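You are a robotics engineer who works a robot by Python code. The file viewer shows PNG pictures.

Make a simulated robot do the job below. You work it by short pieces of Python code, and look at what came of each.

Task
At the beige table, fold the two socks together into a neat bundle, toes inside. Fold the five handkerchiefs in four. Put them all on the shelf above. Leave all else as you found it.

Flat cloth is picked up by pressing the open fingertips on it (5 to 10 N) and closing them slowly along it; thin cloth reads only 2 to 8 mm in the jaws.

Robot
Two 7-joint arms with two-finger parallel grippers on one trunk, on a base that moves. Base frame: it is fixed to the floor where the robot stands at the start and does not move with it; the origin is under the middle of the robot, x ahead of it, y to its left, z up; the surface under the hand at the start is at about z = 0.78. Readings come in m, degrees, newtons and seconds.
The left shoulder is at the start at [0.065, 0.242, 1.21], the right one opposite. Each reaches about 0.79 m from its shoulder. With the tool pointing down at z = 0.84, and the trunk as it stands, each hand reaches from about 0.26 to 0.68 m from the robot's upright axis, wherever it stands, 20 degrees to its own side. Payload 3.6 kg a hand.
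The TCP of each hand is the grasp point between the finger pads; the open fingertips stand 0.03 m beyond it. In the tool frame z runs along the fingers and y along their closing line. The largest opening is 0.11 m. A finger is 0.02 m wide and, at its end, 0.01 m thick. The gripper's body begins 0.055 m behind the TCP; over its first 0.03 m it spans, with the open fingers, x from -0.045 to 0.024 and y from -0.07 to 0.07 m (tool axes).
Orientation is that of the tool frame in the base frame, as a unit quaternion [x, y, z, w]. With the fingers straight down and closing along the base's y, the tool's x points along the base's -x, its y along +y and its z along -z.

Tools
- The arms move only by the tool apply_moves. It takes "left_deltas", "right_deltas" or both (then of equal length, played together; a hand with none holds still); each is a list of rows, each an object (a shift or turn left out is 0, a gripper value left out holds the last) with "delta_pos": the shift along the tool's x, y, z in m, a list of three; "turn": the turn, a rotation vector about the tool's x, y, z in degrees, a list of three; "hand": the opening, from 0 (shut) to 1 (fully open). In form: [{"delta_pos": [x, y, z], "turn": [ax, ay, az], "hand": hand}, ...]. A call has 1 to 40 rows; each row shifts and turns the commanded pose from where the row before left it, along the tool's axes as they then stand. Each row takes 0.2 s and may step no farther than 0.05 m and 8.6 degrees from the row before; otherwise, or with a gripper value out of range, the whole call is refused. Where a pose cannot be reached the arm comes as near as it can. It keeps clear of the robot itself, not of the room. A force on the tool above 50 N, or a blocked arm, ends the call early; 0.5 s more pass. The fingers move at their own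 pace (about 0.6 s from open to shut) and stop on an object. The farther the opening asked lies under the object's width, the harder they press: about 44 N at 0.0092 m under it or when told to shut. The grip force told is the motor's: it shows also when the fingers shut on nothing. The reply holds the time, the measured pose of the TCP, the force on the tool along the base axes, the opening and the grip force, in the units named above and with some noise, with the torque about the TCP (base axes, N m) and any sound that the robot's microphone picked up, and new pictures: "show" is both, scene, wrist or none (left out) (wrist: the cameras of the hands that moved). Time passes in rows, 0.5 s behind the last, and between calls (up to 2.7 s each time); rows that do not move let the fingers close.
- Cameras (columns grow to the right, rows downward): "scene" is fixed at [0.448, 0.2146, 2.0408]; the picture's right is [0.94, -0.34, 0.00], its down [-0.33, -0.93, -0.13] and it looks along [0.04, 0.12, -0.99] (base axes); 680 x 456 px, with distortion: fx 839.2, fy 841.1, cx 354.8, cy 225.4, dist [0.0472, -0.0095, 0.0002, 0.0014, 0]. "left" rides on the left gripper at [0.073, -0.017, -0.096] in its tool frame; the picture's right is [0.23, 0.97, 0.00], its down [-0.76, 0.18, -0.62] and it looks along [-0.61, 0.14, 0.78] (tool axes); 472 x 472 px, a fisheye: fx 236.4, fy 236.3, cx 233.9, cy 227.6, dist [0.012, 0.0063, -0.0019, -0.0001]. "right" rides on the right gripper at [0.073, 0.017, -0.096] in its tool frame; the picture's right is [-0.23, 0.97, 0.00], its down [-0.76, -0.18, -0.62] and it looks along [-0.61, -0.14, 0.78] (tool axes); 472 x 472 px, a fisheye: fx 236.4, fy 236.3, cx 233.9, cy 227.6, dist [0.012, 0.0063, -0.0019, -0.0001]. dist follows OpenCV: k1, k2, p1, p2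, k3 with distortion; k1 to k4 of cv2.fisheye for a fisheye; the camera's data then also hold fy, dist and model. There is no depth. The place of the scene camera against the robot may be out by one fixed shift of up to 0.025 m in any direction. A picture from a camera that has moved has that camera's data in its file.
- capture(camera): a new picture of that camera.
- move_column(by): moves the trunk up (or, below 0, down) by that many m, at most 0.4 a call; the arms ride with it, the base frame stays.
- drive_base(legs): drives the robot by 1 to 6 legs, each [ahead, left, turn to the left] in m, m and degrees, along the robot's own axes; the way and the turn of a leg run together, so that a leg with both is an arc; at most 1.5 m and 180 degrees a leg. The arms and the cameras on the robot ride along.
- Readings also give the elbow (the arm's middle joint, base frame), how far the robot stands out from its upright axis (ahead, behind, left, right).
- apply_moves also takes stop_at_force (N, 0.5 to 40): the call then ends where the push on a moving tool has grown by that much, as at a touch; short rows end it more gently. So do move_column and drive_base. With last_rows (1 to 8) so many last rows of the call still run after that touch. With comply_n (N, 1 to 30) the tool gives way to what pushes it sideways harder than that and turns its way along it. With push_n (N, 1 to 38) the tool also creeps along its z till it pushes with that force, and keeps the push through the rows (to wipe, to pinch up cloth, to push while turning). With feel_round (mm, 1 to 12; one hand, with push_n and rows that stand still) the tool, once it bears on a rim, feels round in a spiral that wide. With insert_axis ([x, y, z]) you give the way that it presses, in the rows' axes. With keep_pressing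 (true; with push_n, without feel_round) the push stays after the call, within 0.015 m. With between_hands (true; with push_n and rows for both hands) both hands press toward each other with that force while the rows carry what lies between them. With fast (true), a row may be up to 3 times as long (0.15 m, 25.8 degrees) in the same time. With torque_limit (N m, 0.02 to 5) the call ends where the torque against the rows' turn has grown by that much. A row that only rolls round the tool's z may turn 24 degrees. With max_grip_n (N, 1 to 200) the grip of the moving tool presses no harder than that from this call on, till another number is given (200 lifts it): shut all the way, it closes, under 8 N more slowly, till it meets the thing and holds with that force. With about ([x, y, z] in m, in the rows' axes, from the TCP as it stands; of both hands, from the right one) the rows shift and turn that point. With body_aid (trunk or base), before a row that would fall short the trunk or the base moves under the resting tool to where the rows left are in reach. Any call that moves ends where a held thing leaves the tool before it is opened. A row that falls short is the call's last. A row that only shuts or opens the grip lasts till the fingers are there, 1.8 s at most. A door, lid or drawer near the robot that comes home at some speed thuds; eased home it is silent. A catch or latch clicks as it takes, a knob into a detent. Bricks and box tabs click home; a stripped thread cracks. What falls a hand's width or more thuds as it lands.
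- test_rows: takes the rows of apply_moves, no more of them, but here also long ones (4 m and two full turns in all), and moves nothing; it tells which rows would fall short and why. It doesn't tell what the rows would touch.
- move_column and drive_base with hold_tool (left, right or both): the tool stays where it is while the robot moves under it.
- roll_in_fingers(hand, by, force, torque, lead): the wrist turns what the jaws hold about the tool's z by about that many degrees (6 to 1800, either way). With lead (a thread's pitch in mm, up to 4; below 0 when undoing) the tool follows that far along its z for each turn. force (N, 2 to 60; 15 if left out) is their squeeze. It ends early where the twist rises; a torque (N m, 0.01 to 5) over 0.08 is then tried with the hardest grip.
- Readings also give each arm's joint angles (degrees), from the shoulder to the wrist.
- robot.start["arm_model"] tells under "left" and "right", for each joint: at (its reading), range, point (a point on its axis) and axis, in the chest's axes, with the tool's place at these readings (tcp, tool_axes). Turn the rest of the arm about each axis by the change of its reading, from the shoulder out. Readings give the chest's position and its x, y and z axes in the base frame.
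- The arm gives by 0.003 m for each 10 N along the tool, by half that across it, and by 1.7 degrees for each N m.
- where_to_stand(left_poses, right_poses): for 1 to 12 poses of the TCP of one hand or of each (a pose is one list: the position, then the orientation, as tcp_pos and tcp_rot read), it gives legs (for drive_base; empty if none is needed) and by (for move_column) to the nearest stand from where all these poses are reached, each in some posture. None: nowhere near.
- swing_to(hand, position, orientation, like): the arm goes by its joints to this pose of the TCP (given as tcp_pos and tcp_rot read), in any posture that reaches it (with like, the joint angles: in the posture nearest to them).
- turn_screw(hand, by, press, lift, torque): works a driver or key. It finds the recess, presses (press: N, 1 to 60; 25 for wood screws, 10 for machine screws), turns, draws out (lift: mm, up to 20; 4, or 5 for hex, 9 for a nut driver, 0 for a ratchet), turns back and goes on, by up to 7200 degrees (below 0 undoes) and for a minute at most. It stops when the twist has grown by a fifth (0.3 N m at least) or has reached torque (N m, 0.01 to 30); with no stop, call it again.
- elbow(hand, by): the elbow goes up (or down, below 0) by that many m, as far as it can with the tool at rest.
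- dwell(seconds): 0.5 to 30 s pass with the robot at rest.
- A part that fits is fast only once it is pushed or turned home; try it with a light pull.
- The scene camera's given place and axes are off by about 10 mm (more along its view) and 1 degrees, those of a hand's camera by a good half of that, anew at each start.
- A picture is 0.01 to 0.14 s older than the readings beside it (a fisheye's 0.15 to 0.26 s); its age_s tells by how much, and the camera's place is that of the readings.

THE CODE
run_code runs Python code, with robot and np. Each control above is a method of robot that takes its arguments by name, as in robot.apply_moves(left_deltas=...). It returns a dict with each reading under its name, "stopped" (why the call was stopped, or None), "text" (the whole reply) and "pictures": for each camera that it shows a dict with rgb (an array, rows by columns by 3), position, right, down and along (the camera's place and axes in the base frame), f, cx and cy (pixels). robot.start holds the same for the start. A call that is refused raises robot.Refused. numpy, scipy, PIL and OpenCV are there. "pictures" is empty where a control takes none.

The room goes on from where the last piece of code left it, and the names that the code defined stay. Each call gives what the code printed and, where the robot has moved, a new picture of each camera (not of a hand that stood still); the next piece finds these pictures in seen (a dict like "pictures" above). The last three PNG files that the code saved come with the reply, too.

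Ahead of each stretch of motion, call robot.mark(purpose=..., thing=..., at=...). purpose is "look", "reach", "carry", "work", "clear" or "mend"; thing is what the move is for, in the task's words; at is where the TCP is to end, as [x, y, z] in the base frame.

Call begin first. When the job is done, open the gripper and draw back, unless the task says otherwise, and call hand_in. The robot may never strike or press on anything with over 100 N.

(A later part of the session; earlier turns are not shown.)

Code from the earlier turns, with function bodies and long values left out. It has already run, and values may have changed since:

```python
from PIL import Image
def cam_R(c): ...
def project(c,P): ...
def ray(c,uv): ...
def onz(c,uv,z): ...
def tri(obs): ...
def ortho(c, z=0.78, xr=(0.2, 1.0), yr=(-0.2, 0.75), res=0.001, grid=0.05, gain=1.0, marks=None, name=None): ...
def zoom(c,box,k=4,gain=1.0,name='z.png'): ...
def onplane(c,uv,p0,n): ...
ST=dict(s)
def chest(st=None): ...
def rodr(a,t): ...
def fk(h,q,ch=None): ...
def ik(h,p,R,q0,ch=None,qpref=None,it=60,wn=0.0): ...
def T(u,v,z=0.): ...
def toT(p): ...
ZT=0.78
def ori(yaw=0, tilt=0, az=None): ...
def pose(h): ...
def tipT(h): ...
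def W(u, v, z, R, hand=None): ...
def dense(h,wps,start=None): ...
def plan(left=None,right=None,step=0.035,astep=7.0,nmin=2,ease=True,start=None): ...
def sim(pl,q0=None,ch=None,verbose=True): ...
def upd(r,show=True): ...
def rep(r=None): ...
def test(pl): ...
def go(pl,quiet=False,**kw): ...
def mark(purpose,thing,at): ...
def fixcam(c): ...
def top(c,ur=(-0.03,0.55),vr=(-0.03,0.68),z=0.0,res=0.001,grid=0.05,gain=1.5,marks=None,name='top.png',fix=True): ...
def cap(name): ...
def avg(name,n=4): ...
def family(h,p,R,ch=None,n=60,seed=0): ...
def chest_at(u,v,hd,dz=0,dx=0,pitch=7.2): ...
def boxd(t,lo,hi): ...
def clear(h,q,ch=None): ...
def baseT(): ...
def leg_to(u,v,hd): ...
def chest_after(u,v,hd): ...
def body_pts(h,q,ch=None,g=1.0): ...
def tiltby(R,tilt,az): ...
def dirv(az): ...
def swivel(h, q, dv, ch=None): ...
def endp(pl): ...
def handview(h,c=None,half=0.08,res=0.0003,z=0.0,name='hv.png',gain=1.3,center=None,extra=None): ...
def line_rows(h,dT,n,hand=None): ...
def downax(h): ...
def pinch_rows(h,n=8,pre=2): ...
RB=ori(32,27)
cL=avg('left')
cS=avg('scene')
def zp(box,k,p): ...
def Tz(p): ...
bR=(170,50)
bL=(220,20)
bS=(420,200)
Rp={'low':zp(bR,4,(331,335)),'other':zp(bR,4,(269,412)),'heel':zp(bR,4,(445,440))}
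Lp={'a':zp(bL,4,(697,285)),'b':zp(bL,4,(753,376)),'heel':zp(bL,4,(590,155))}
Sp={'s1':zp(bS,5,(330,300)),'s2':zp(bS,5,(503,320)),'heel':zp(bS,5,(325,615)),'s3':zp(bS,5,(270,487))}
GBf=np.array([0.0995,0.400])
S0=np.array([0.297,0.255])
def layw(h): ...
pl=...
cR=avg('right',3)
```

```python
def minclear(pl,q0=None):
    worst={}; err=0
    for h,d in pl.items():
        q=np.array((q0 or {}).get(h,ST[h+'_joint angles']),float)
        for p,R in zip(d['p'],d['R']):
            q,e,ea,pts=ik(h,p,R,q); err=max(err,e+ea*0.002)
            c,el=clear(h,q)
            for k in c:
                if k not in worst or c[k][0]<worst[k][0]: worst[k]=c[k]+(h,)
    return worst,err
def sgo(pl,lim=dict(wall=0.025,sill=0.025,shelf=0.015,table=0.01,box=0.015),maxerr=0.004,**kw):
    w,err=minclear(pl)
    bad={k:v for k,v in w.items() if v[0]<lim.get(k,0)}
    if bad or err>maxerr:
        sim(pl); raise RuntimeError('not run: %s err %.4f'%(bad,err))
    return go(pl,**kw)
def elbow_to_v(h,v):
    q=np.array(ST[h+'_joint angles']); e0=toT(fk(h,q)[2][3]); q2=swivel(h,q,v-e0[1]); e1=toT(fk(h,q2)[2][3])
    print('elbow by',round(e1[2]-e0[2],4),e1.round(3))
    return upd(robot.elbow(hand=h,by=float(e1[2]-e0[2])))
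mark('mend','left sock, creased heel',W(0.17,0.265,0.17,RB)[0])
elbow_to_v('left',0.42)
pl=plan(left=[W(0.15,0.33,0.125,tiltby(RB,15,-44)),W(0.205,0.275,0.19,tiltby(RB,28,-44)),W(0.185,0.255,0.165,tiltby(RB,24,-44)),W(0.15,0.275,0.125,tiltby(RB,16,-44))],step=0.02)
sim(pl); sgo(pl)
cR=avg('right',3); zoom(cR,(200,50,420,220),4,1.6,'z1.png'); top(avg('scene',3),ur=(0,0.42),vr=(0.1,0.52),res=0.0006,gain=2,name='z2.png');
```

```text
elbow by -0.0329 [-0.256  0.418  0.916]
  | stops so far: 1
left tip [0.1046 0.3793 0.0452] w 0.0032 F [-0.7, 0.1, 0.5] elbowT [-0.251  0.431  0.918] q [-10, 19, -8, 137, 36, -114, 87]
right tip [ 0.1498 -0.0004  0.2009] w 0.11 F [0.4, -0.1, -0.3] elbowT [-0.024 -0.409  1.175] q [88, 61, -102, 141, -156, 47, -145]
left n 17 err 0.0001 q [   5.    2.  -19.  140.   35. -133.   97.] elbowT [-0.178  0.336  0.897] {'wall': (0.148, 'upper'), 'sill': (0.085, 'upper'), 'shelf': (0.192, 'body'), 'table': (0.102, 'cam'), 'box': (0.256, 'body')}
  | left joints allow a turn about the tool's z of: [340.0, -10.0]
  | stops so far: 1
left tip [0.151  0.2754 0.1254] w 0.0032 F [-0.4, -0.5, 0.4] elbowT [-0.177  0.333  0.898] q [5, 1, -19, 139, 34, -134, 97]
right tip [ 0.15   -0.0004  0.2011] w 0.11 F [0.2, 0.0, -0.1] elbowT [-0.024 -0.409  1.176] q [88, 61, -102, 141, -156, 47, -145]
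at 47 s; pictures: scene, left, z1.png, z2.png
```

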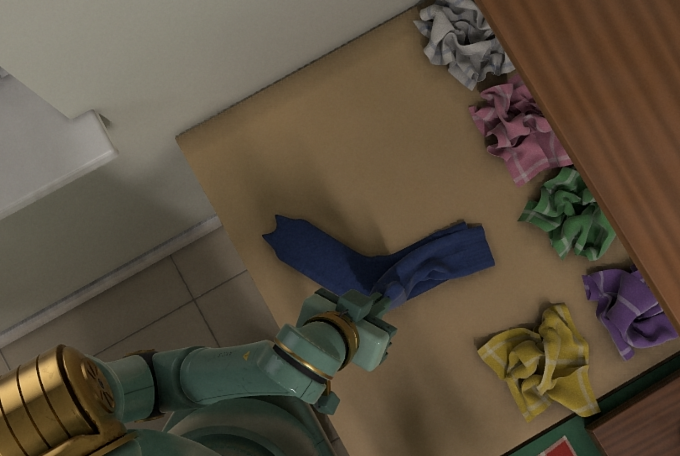

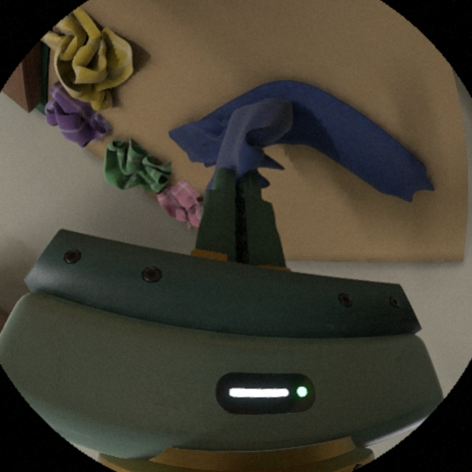

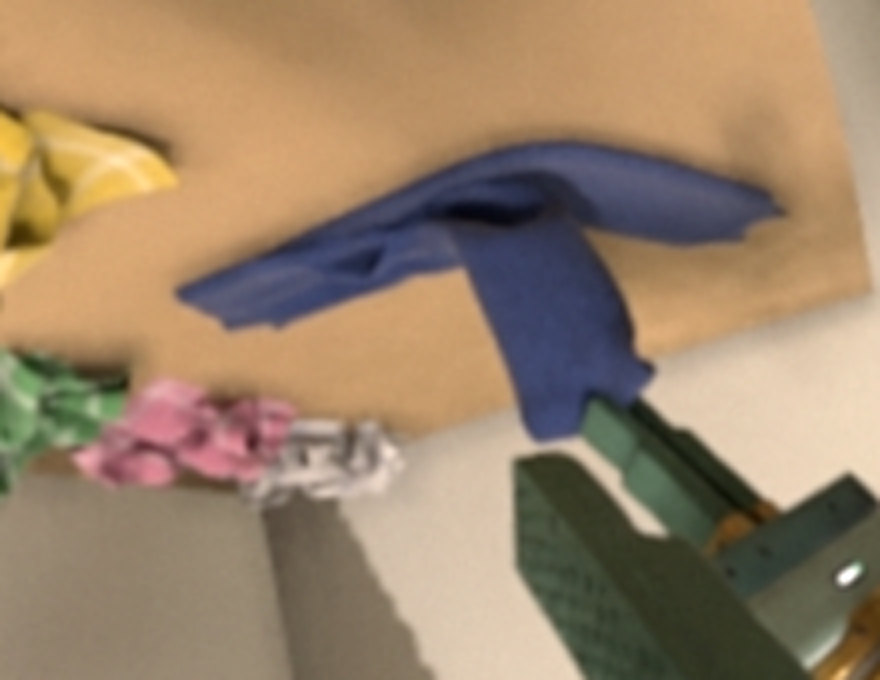

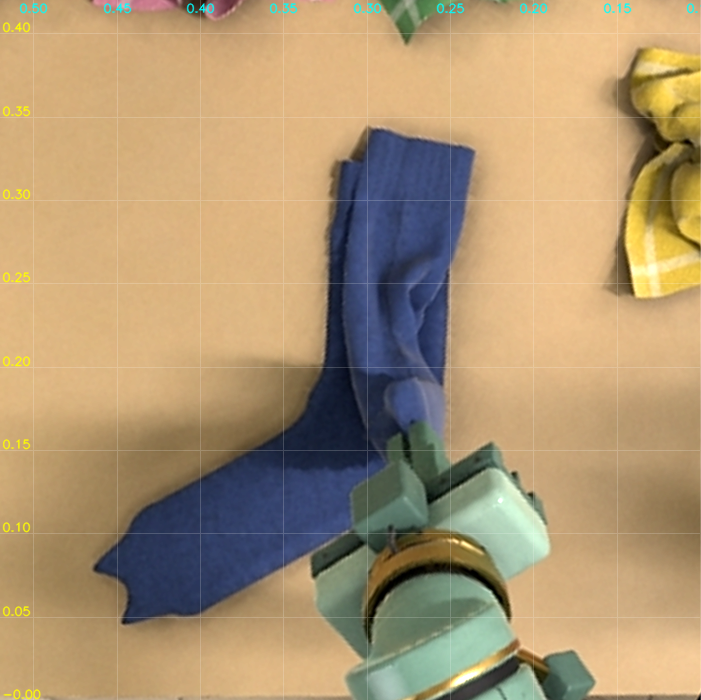

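```python
pl=plan(left=[W(0.14,0.25,0.105,tiltby(RB,12,-44)),W(0.135,0.275,0.085,tiltby(RB,10,-44)),W(0.128,0.33,0.062,tiltby(RB,6,-44)),W(0.112,0.378,0.028,tiltby(RB,2,-44))],step=0.016)
sim(pl); sgo(pl)
cR=avg('right',3); zoom(cR,(200,50,420,220),4,1.6,'z1.png'); top(avg('scene',3),ur=(0,0.42),vr=(0.1,0.52),res=0.0006,gain=2,name='z2.png');
```

```text
left n 14 err 0.0001 q [  -6.   21.  -13.  132.   36. -117.   92.] elbowT [-0.231  0.442  0.919] {'wall': (0.138, 'upper'), 'sill': (0.075, 'upper'), 'shelf': (0.258, 'body'), 'table': (0.086, 'cam'), 'box': (0.242, 'body')}
  | left joints allow a turn about the tool's z of: [320.0, -60.0]
  | stops so far: 1
left tip [0.1125 0.378  0.0271] w 0.0032 F [-0.4, -0.1, 0.3] elbowT [-0.232  0.441  0.919] q [-6, 21, -13, 132, 35, -116, 91]
right tip [ 1.499e-01 -2.000e-04  2.011e-01] w 0.11 F [-0.1, 0.1, 0.2] elbowT [-0.024 -0.409  1.176] q [88, 61, -102, 141, -156, 47, -145]
at 50 s; pictures: scene, left, z1.png, z2.png
```

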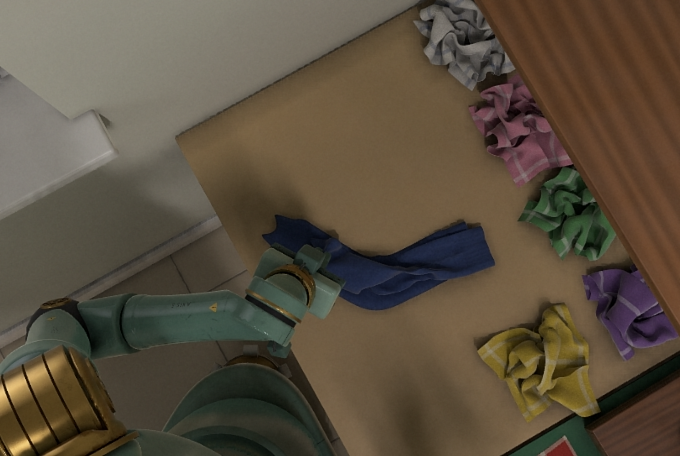

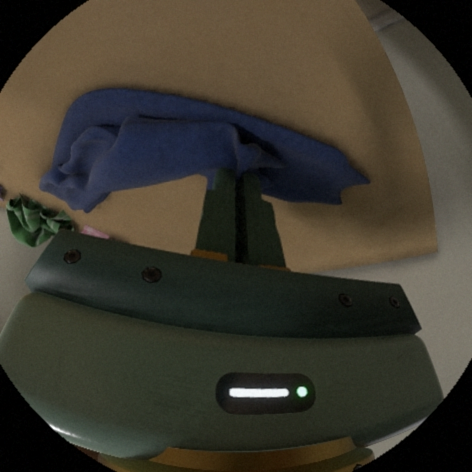

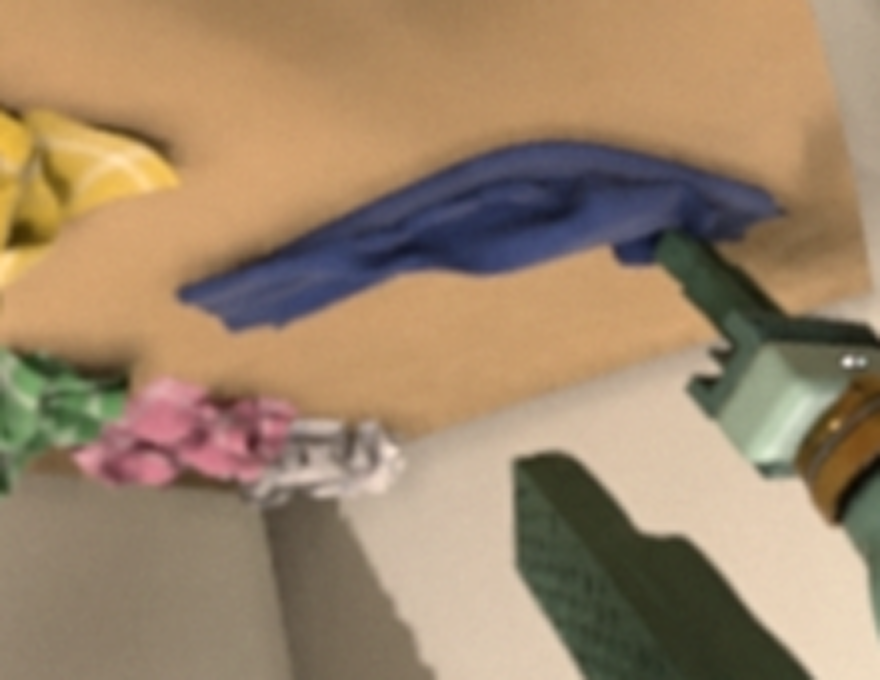

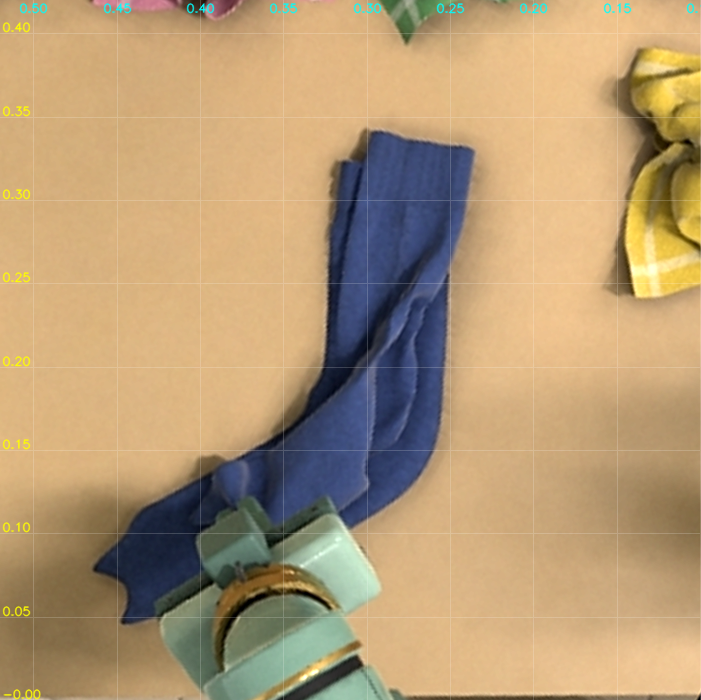

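```python
def enh(im,lo=2,hi=98,mask=None):
    g=im.astype(float); a,b=np.percentile(g[mask] if mask is not None else g,[lo,hi]); return np.clip((g-a)/(b-a)*255,0,255).astype(np.uint8)
cS=avg('scene',12); cL=avg('left',10); cR=avg('right',10)
def bluest(im):
    g=im.astype(float); m=g[...,2]>g[...,0]*1.25
    y=g.sum(2); a,b=np.percentile(y[m],[1,99.5]); o=np.clip((y-a)/(b-a)*255,0,255)
    out=(im*0.5).astype(np.uint8); out[m]=o[m][:,None]; return out
Image.fromarray(bluest(top(cS,ur=(0.05,0.36),vr=(0.21,0.42),res=0.00035,gain=2,name=None,grid=0))).save('z1.png')
Image.fromarray(bluest(zoom(cL,(30,75,290,225),4,2,None))).save('z2.png')
Image.fromarray(bluest(zoom(cR,(235,75,405,145),6,1.5,None))).save('z3.png')
```

```text
at 50 s; pictures: z1.png, z2.png, z3.png
```

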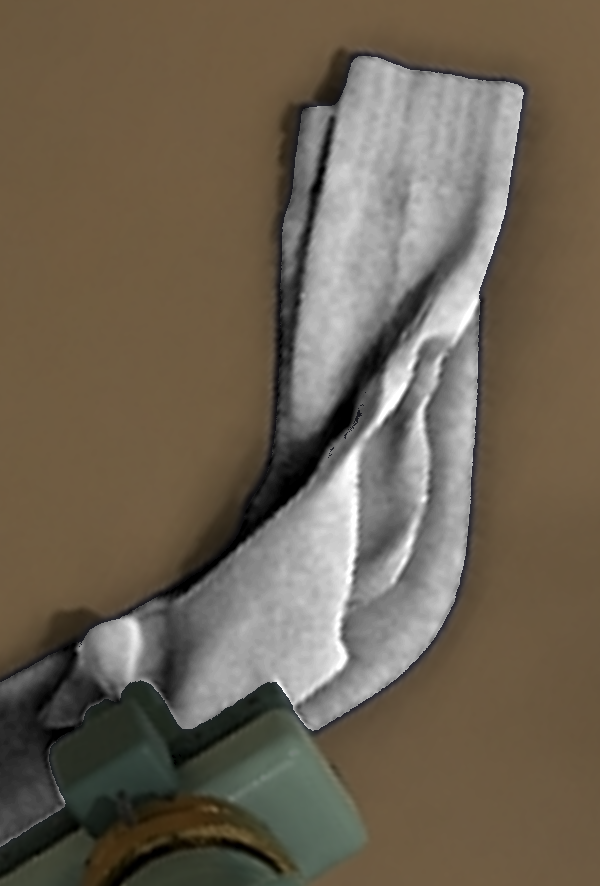

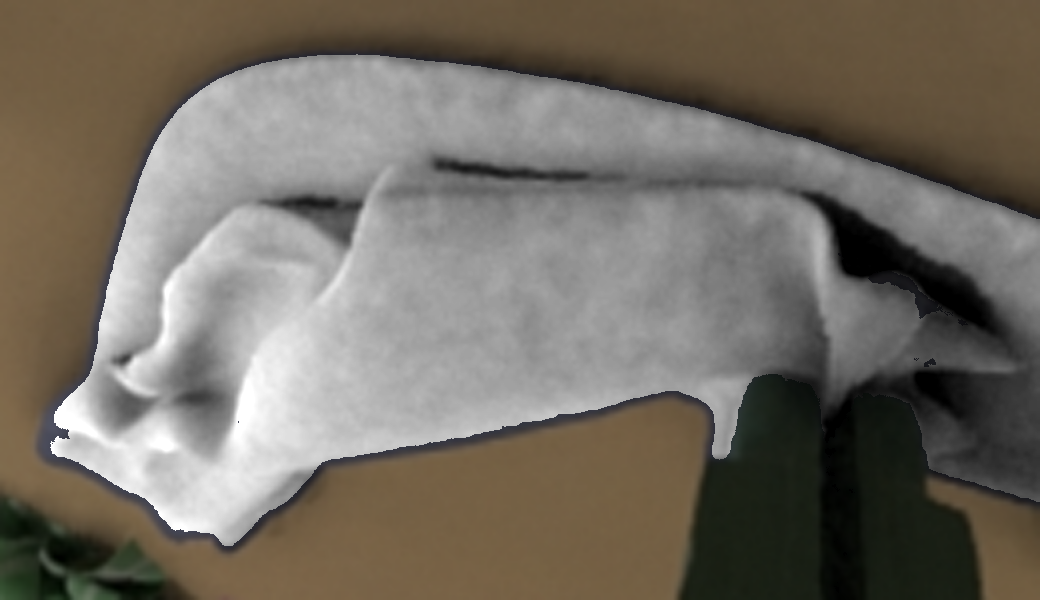

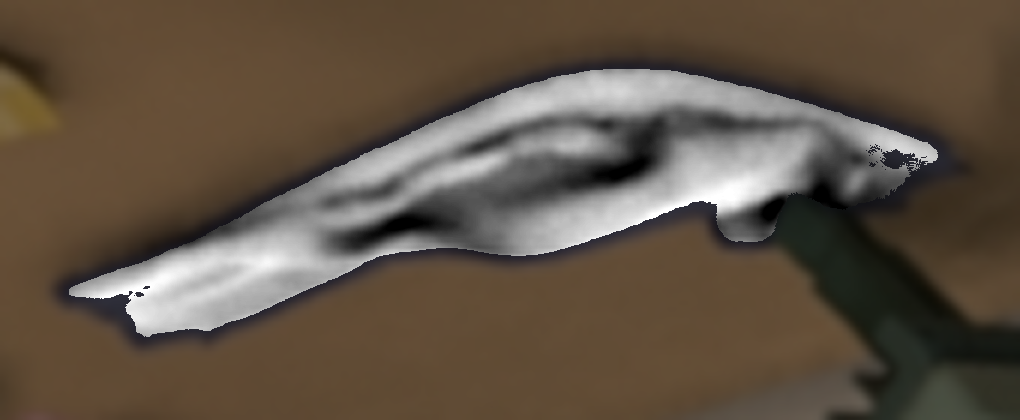

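```python
def sockori(psi,lat,peel): return tiltby(ori(psi,lat),peel,psi-76)
for psi,lat,peel in [(75,20,45),(85,15,45),(95,10,45),(90,10,35)]:
    pl=plan(left=[W(0.19,0.32,0.16,sockori(45,25,22)),W(0.27,0.28,0.28,sockori(psi-15,lat,peel-5)),W(0.29,0.26,0.31,sockori(psi,lat,peel))],step=0.03)
    sim(pl); print(Tz(pl['left']['p'][-1]-0.19*pl['left']['R'][-1][:,2]).round(3),Tz(pl['left']['p'][-1]+pl['left']['R'][-1]@np.array([0.085,-0.017,-0.105])).round(3))
```

```text
left n 15 err 0.0000 q [  40.  -16.  -19.  119.   12. -138.  129.] elbowT [-0.009  0.242  0.975] {'wall': (0.139, 'upper'), 'sill': (0.076, 'upper'), 'shelf': (0.09, 'body'), 'table': (0.085, 'cam'), 'box': (0.257, 'cam')}
[0.13  0.19  0.443] [0.209 0.135 0.369]
left n 15 err 0.0002 q [  41.  -19.  -17.  116.    9. -140.  135.] elbowT [-0.006  0.225  0.985] {'wall': (0.139, 'upper'), 'sill': (0.076, 'upper'), 'shelf': (0.082, 'body'), 'table': (0.085, 'cam'), 'box': (0.258, 'cam')}
[0.141 0.18  0.451] [0.224 0.13  0.378]
left n 15 err 0.0002 q [  43.  -22.  -16.  113.    5. -141.  141.] elbowT [-0.003  0.21   0.995] {'wall': (0.139, 'upper'), 'sill': (0.076, 'upper'), 'shelf': (0.075, 'body'), 'table': (0.085, 'cam'), 'box': (0.261, 'cam')}
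[0.151 0.173 0.457] [0.24  0.128 0.387]
left n 15 err 0.0159 q [  49.  -22.  -10.  110.   29. -163.  153.] elbowT [0.02  0.213 1.016] {'wall': (0.139, 'upper'), 'sill': (0.076, 'upper'), 'shelf': (0.061, 'body'), 'table': (0.085, 'cam'), 'box': (0.277, 'cam')}
[0.171 0.192 0.482] [0.243 0.137 0.401]
at 50 s; pictures: none, as the robot has not moved
```

```python
pl=plan(left=[W(0.19,0.32,0.16,sockori(45,25,22)),W(0.28,0.28,0.28,sockori(72,18,42)),W(0.305,0.26,0.31,sockori(88,15,48))],step=0.03)
mark('mend','left sock, half twist',pl['left']['p'][-1])
test(pl); sgo(pl)
cR=avg('right'); cL=avg('left'); cS=avg('scene',6)
zoom(cR,(170,50,400,280),4,1.6,'z1.png'); zoom(cL,(220,20,472,220),4,1.8,'z2.png'); zoom(cS,(430,180,570,330),5,2,'z3.png');
```

```text
test: every row is in reach
  | left joints allow a turn about the tool's z of: [350.0, 0.0]
  | stops so far: 1
left tip [0.3055 0.2598 0.3098] w 0.0021 F [-0.7, 0.4, 0.0] elbowT [-0.002  0.232  0.986] q [42, -18, -19, 112, 4, -135, 138]
right tip [ 1.499e-01 -2.000e-04  2.010e-01] w 0.11 F [-0.2, 0.1, -0.4] elbowT [-0.024 -0.409  1.176] q [87, 61, -102, 141, -156, 47, -144]
at 54 s; pictures: scene, left, z1.png, z2.png, z3.png
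```

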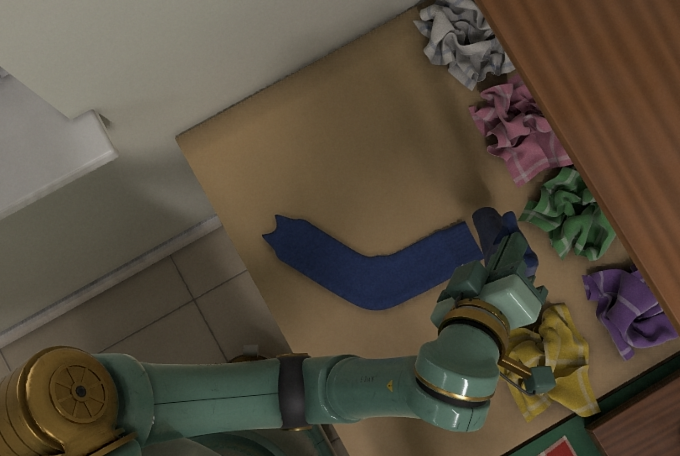

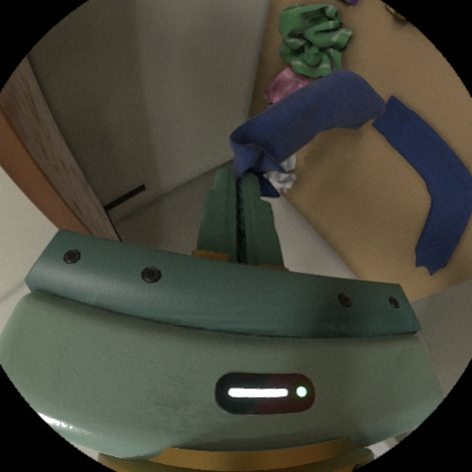

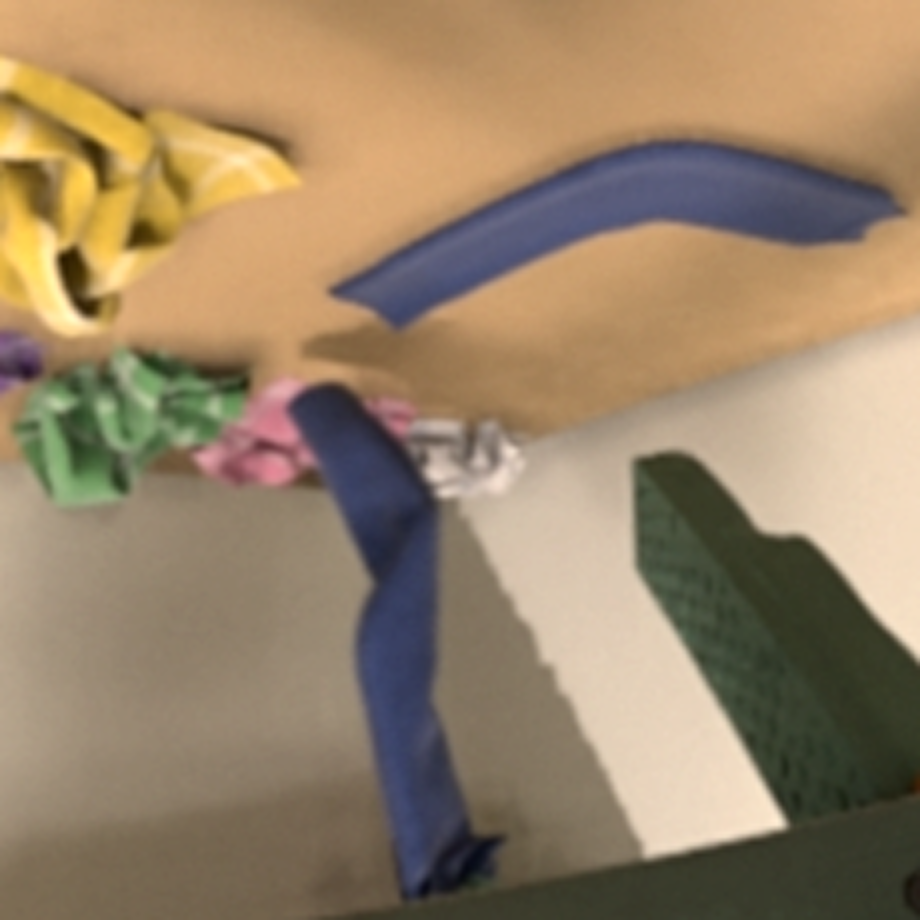

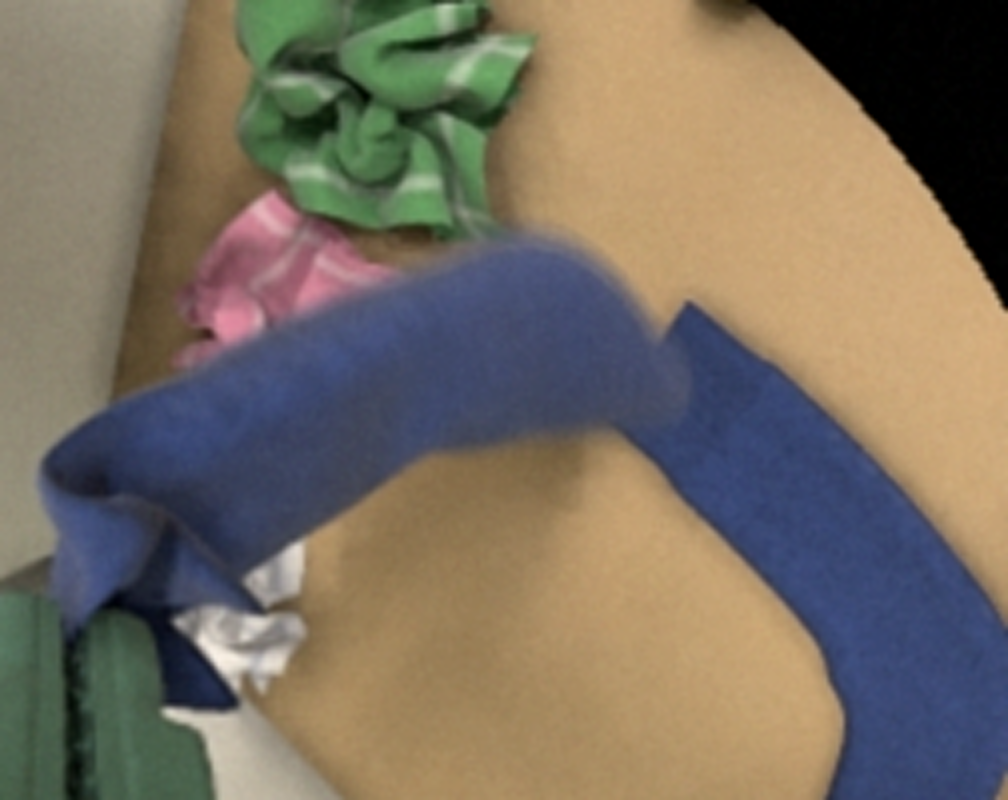

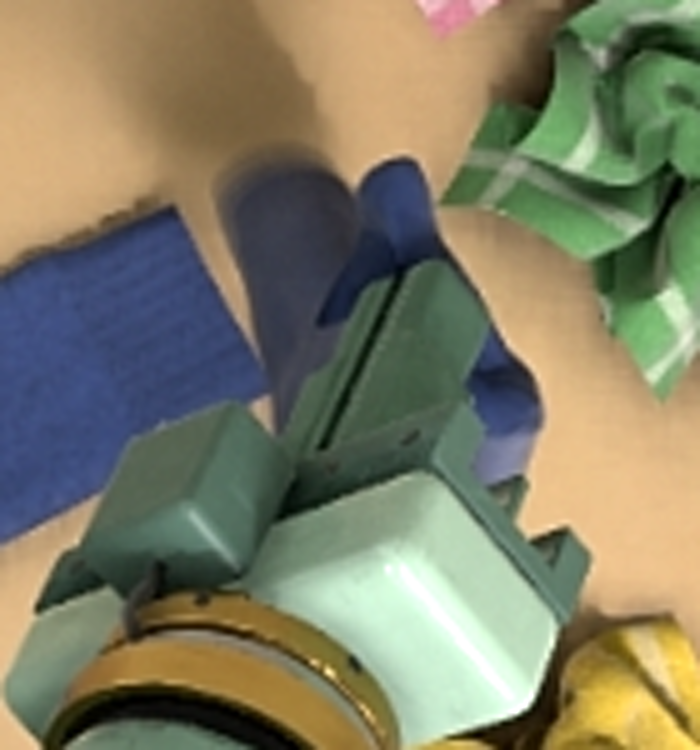

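```python
cR=cap('right'); cL=cap('left'); cS=cap('scene')
a=zoom(cR,(220,120,300,230),7,1.8,None); b=zoom(cL,(310,50,400,160),7,2.0,None); c_=zoom(cS,(455,190,545,300),7,2.2,None)
Image.fromarray(np.hstack([a,b,c_])).save('z1.png')
r=upd(robot.dwell(seconds=0.5)); print(ST['left_grasp_force'])
```

```text
| stops so far: 1
left tip [0.3056 0.2599 0.3096] w 0.0021 F [-0.6, 0.4, 0.0] elbowT [-0.002  0.232  0.986] q [42, -18, -19, 112, 4, -135, 137]
right tip [ 1.500e-01 -2.000e-04  2.011e-01] w 0.11 F [0.1, 0.1, -0.4] elbowT [-0.024 -0.409  1.176] q [87, 61, -102, 141, -156, 47, -145]
43.7
at 58 s; pictures: scene, z1.png
```

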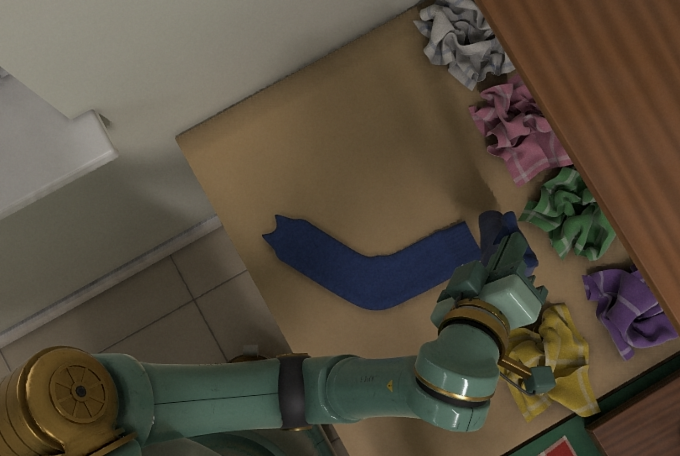

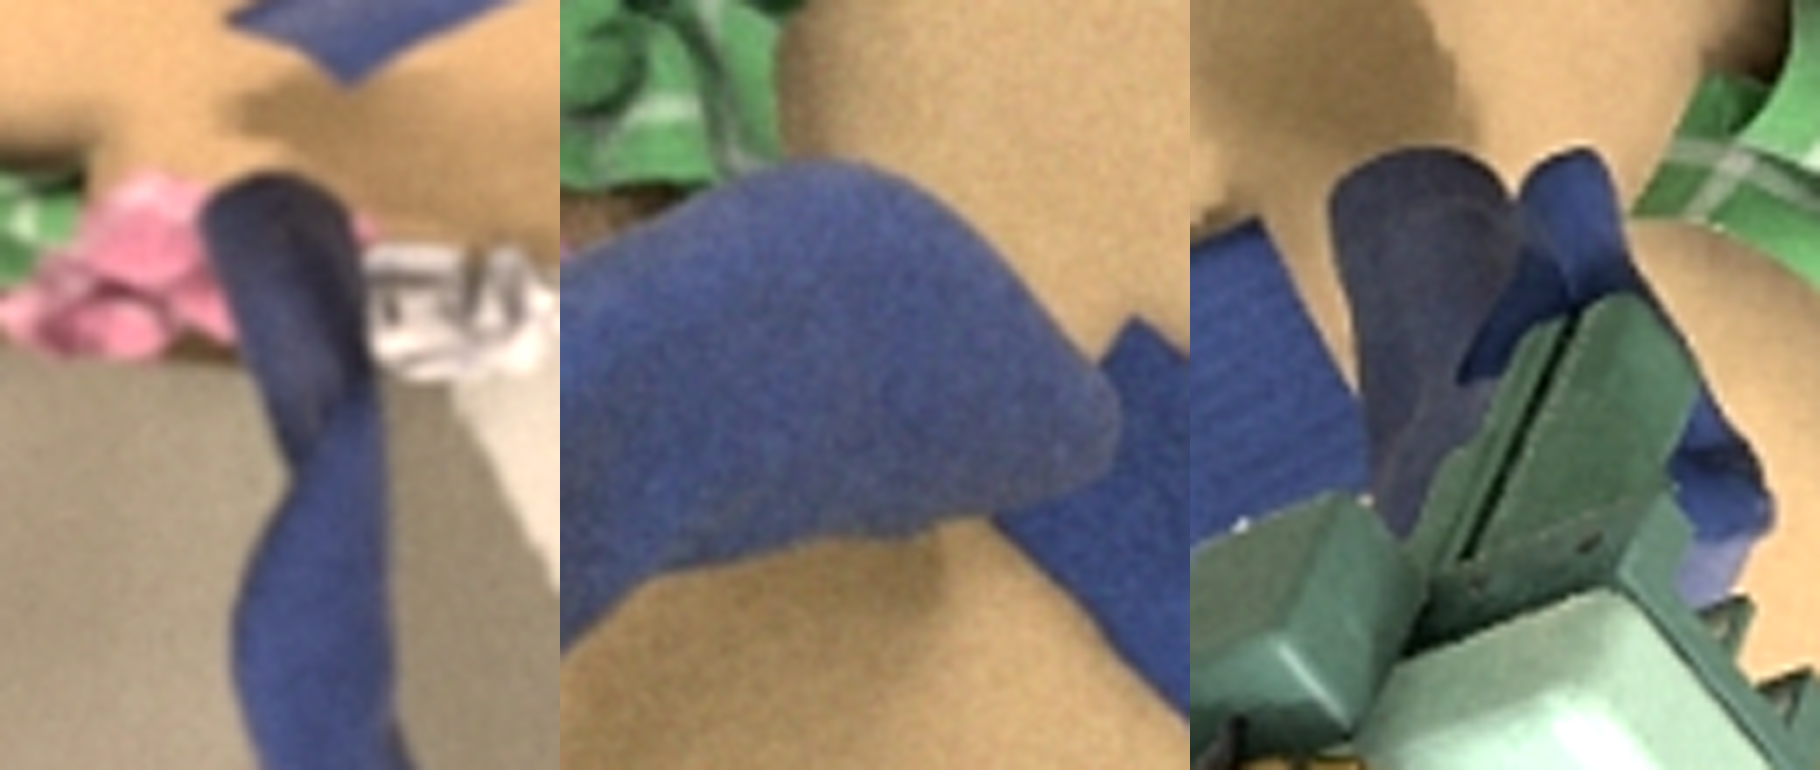

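```python
P,e=tri([(cR,(259,146)),(fixcam(cS),(488,213)),(cL,(387,111))]); print(Tz(P).round(3),np.round(e,4))
P,e=tri([(cR,(259,146)),(cL,(387,111))]); print(Tz(P).round(3),np.round(e,4))
P,e=tri([(cR,(259,146)),(fixcam(cS),(488,213))]); print(Tz(P).round(3),np.round(e,4))
P,e=tri([(cR,(273,175)),(cL,(348,73))]); print('heel',Tz(P).round(3),np.round(e,4))
print(Tz(cR['position']),Tz(cL['position']))
```

```text
[0.333 0.289 0.039] [0.0065 0.0262 0.0303]
[0.307 0.256 0.062] [0.0034 0.0034]
[0.352 0.307 0.037] [0.0024 0.0024]
heel [0.318 0.237 0.133] [0.0314 0.0314]
[ 0.04851407 -0.10336588  0.2263    ] [0.24643577 0.1418238  0.3722    ]
at 58 s; pictures: none, as the robot has not moved
```

```python
pl=plan(left=[W(0.280,0.260,0.305,sockori(68,18,47)),W(0.268,0.262,0.278,sockori(58,20,45)),W(0.235,0.272,0.24,sockori(54,22,38)),W(0.205,0.285,0.195,sockori(50,23,30))],step=0.014,astep=4)
mark('carry','left sock, onto the right sock',W(*GBf,0.012,RB)[0])
sgo(pl)
cR=avg('right',3); zoom(cR,(200,50,420,220),4,1.6,'z1.png'); Image.fromarray(bluest(top(avg('scene',6),ur=(0.02,0.40),vr=(0.17,0.48),res=0.0005,gain=2,name=None))).save('z2.png')
```

```text
| left joints allow a turn about the tool's z of: [350.0, 0.0]
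  | stops so far: 1
left tip [0.2042 0.2853 0.1949] w 0.0021 F [-0.8, 0.6, 0.1] elbowT [-0.112  0.296  0.911] q [17, -6, -14, 138, 33, -138, 111]
right tip [ 1.499e-01 -2.000e-04  2.010e-01] w 0.11 F [-0.2, 0.2, 0.0] elbowT [-0.024 -0.409  1.176] q [87, 61, -102, 141, -156, 47, -145]
at 62 s; pictures: scene, left, z1.png, z2.png
```

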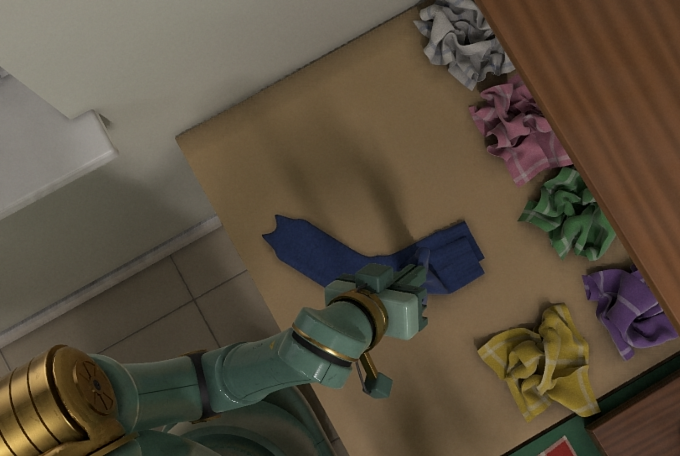

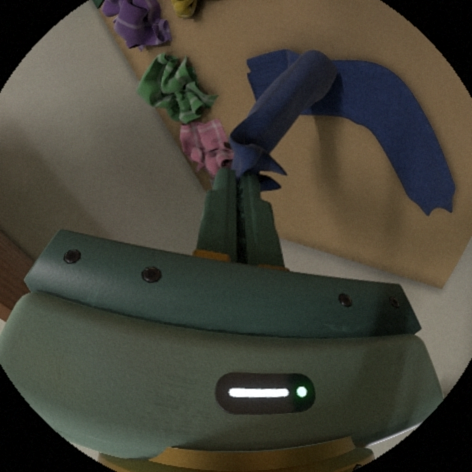

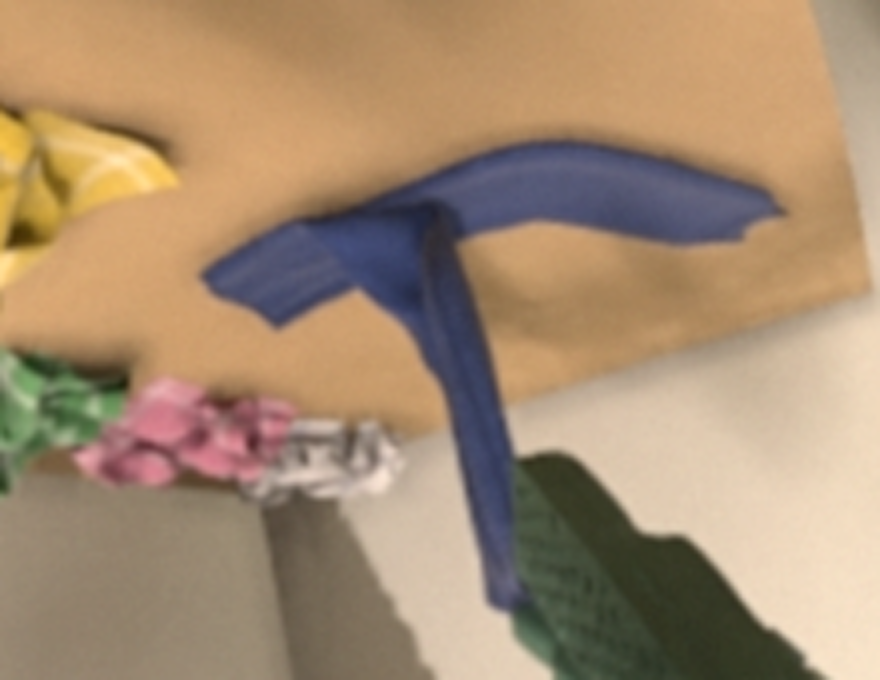

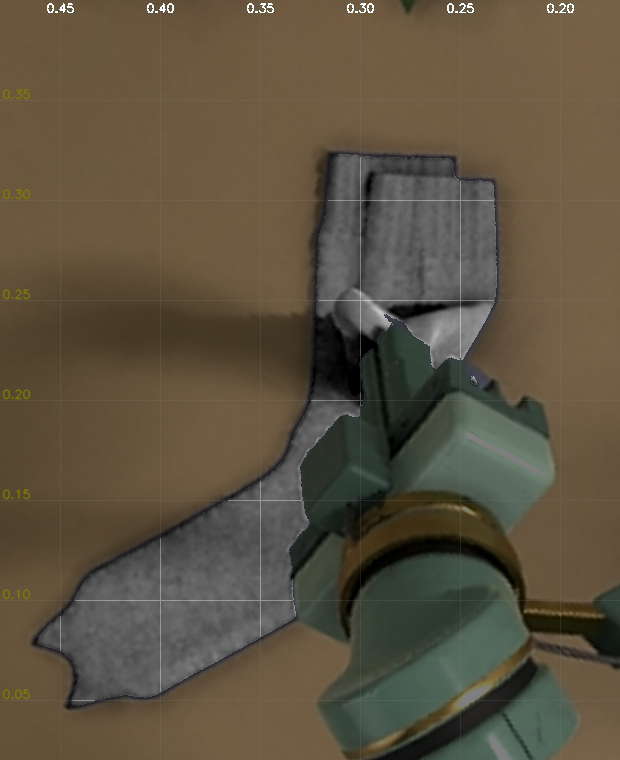

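```python
pl=plan(left=[W(0.25,0.262,0.265,sockori(65,20,42)),W(0.278,0.215,0.295,sockori(95,15,48))],step=0.02,astep=5)
mark('mend','left sock, half twist',pl['left']['p'][-1])
sim(pl); test(pl); sgo(pl)
cR=cap('right');cR=cap('right');cR=cap('right');cR=cap('right'); cL=cap('left'); cS=cap('scene')
a=zoom(cR,(190,90,310,250),5,1.8,None); b=zoom(cL,(290,20,410,180),5,2.0,None); c_=zoom(cS,(440,190,540,350),5,2.2,None)
Image.fromarray(np.hstack([a,b,c_])).save('z1.png')
```

```text
left n 12 err 0.0003 q [  39.  -22.  -27.  108.   -2. -141.  152.] elbowT [-0.02   0.206  0.984] {'wall': (0.256, 'upper'), 'sill': (0.194, 'upper'), 'shelf': (0.09, 'body'), 'table': (0.093, 'upper'), 'box': (0.217, 'cam')}
test: every row is in reach
  | left joints allow a turn about the tool's z of: [350.0, 0.0]
  | stops so far: 1
left tip [0.2785 0.2138 0.2945] w 0.0021 F [-0.5, 1.0, 0.2] elbowT [-0.004  0.229  0.984] q [42, -17, -31, 108, 12, -151, 164]
right tip [ 1.50e-01 -1.00e-04  2.01e-01] w 0.11 F [0.1, -0.2, -0.1] elbowT [-0.024 -0.409  1.176] q [87, 61, -102, 141, -156, 47, -145]
at 66 s; pictures: scene, left, z1.png
```

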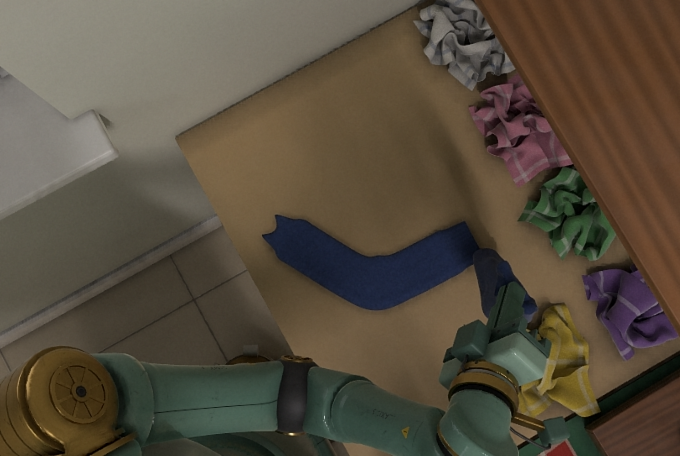

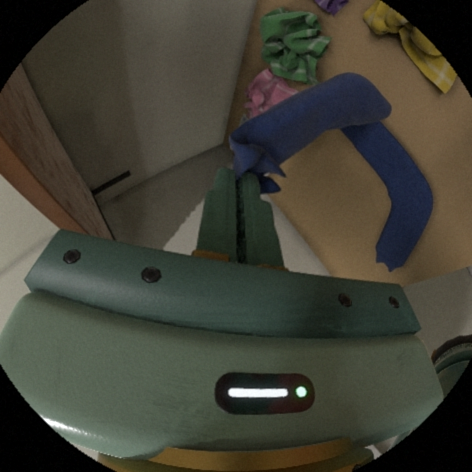

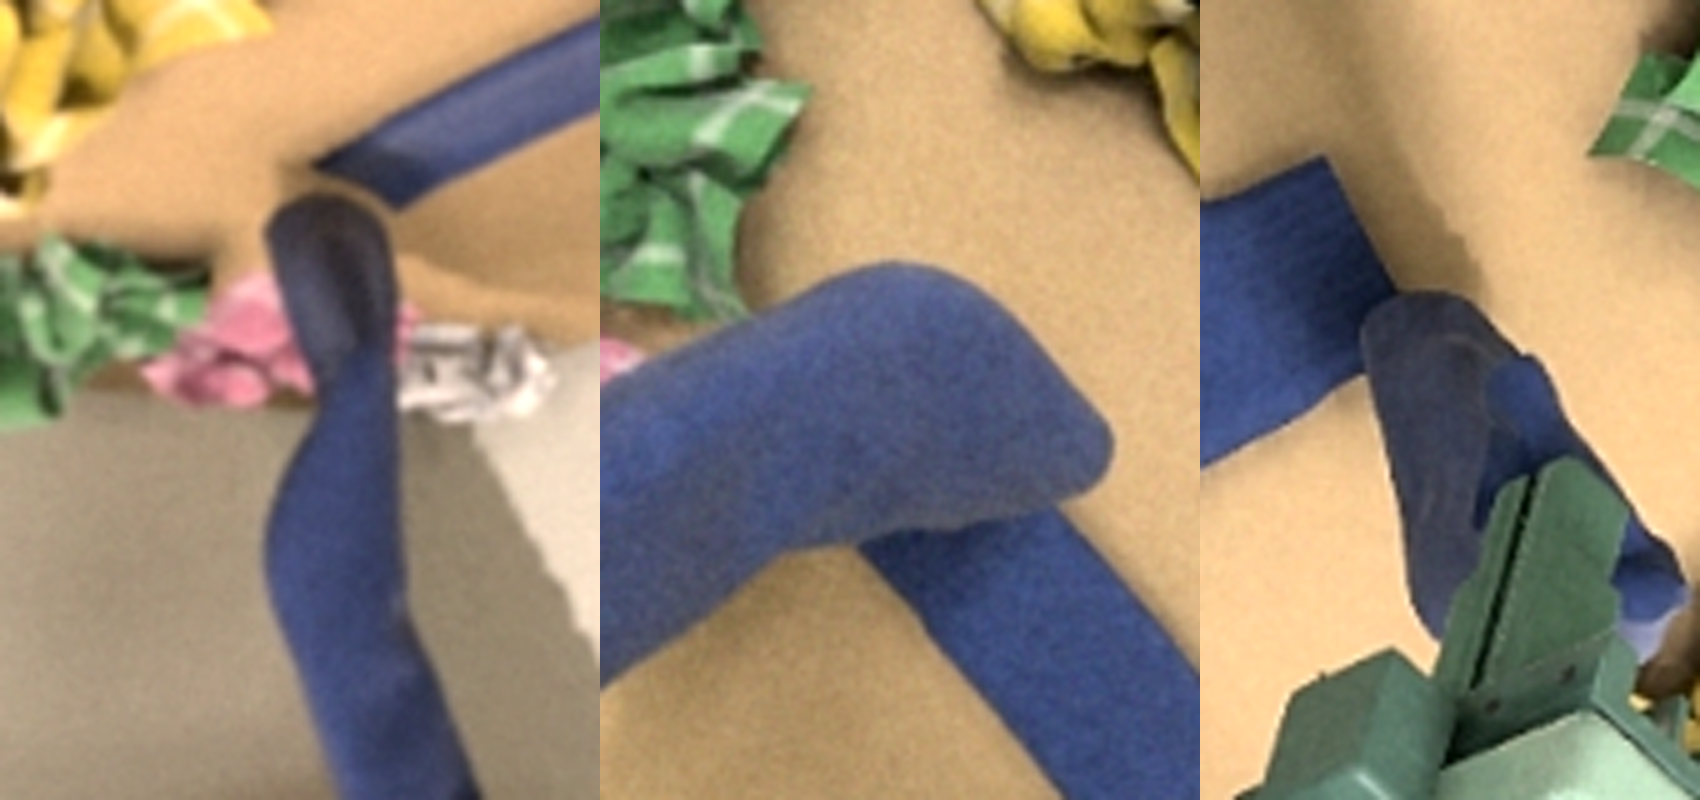

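```python
pl=plan(left=[W(0.274,0.238,0.292,sockori(72,18,47)),W(0.270,0.248,0.275,sockori(58,20,45)),W(0.237,0.258,0.238,sockori(54,22,38)),W(0.205,0.268,0.19,sockori(50,23,30)),
              W(0.150,0.275,0.115,sockori(42,25,16)),W(0.130,0.325,0.068,sockori(36,26,8)),W(0.104,0.392,0.016,sockori(32,27,0))],step=0.02,astep=5)
mark('carry','left sock, onto the right sock',pl['left']['p'][-1])
sim(pl); sgo(pl)
Image.fromarray(bluest(top(avg('scene',6),ur=(0.02,0.40),vr=(0.17,0.48),res=0.0005,gain=2,name=None))).save('z2.png')
Image.fromarray(bluest(zoom(avg('left',6),(20,65,400,245),3,2,None))).save('z1.png')
```

```text
left n 27 err 0.0001 q [   2.   44.  -30.  131.   44. -113.  114.] elbowT [-0.188  0.541  0.975] {'wall': (0.039, 'upper'), 'sill': (-0.033, 'upper'), 'shelf': (0.09, 'body'), 'table': (0.075, 'cam'), 'box': (0.215, 'cam')}
left n 27 err 0.0001 q [   2.   44.  -30.  131.   44. -113.  114.] elbowT [-0.188  0.541  0.975] {'wall': (0.039, 'upper'), 'sill': (-0.033, 'upper'), 'shelf': (0.09, 'body'), 'table': (0.075, 'cam'), 'box': (0.215, 'cam')}
Traceback (most recent call last):
  File "code38", line 5, in <module>
    sim(pl); sgo(pl)
             ~~~^^^^
  File "code29", line 16, in sgo
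    sim(pl); raise RuntimeError('not run: %s err %.4f'%(bad,err))
             ^^^^^^^^^^^^^^^^^^^^^^^^^^^^^^^^^^^^^^^^^^^^^^^^^^^^
RuntimeError: not run: {'sill': (-0.033, 'upper', 'left')} err 0.0001
at 66 s; pictures: none, as the robot has not moved
```

```python
pl=plan(left=[W(0.274,0.238,0.292,sockori(72,18,47)),W(0.270,0.248,0.275,sockori(58,20,45)),W(0.237,0.258,0.238,sockori(54,22,38)),W(0.205,0.268,0.19,sockori(50,23,30)),W(0.150,0.275,0.115,sockori(42,25,16))],step=0.02,astep=5)
sim(pl); sgo(pl)
if toT(ST['left_elbow'])[1]>0.36: elbow_to_v('left',0.335)
pl=plan(left=[W(0.130,0.325,0.068,sockori(36,26,8)),W(0.104,0.392,0.016,sockori(32,27,0))],step=0.02,astep=5)
sim(pl); sgo(pl)
Image.fromarray(bluest(top(avg('scene',6),ur=(0.02,0.40),vr=(0.17,0.48),res=0.0005,gain=2,name=None))).save('z2.png')
Image.fromarray(bluest(zoom(avg('left',6),(20,65,400,245),3,2,None))).save('z1.png')
```

```text
left n 19 err 0.0001 q [  12.   14.  -30.  136.   48. -144.  130.] elbowT [-0.139  0.397  0.909] {'wall': (0.183, 'upper'), 'sill': (0.121, 'upper'), 'shelf': (0.09, 'body'), 'table': (0.087, 'upper'), 'box': (0.215, 'cam')}
  | left joints allow a turn about the tool's z of: [350.0, -40.0]
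  | stops so far: 1
left tip [0.1486 0.2739 0.1156] w 0.0021 F [-0.7, 0.3, -0.1] elbowT [-0.154  0.364  0.901] q [9, 8, -26, 136, 41, -143, 121]
right tip [ 0.15   -0.0003  0.2011] w 0.11 F [0.3, -0.3, -0.1] elbowT [-0.024 -0.409  1.176] q [88, 61, -102, 141, -156, 47, -145]
elbow by -0.0026 [-0.167  0.335  0.898]
  | stops so far: 1
left tip [0.1493 0.2744 0.1155] w 0.0021 F [-0.7, 0.3, 0.1] elbowT [-0.154  0.364  0.901] q [9, 8, -26, 136, 41, -143, 121]
right tip [ 1.499e-01 -2.000e-04  2.011e-01] w 0.11 F [0.2, -0.3, 0.1] elbowT [-0.024 -0.409  1.176] q [88, 61, -102, 141, -156, 47, -145]
left n 10 err 0.0001 q [  -2.   37.  -23.  131.   42. -115.  107.] elbowT [-0.208  0.515  0.954] {'wall': (0.065, 'upper'), 'sill': (-0.005, 'upper'), 'shelf': (0.255, 'body'), 'table': (0.075, 'cam'), 'box': (0.253, 'body')}
left n 10 err 0.0001 q [  -2.   37.  -23.  131.   42. -115.  107.] elbowT [-0.208  0.515  0.954] {'wall': (0.065, 'upper'), 'sill': (-0.005, 'upper'), 'shelf': (0.255, 'body'), 'table': (0.075, 'cam'), 'box': (0.253, 'body')}
Traceback (most recent call last):
  File "code39", line 6, in <module>
    sim(pl); sgo(pl)
             ~~~^^^^
  File "code29", line 16, in sgo
    sim(pl); raise RuntimeError('not run: %s err %.4f'%(bad,err))
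             ^^^^^^^^^^^^^^^^^^^^^^^^^^^^^^^^^^^^^^^^^^^^^^^^^^^^
RuntimeError: not run: {'sill': (-0.005, 'upper', 'left')} err 0.0001
at 72 s; pictures: scene, left
```

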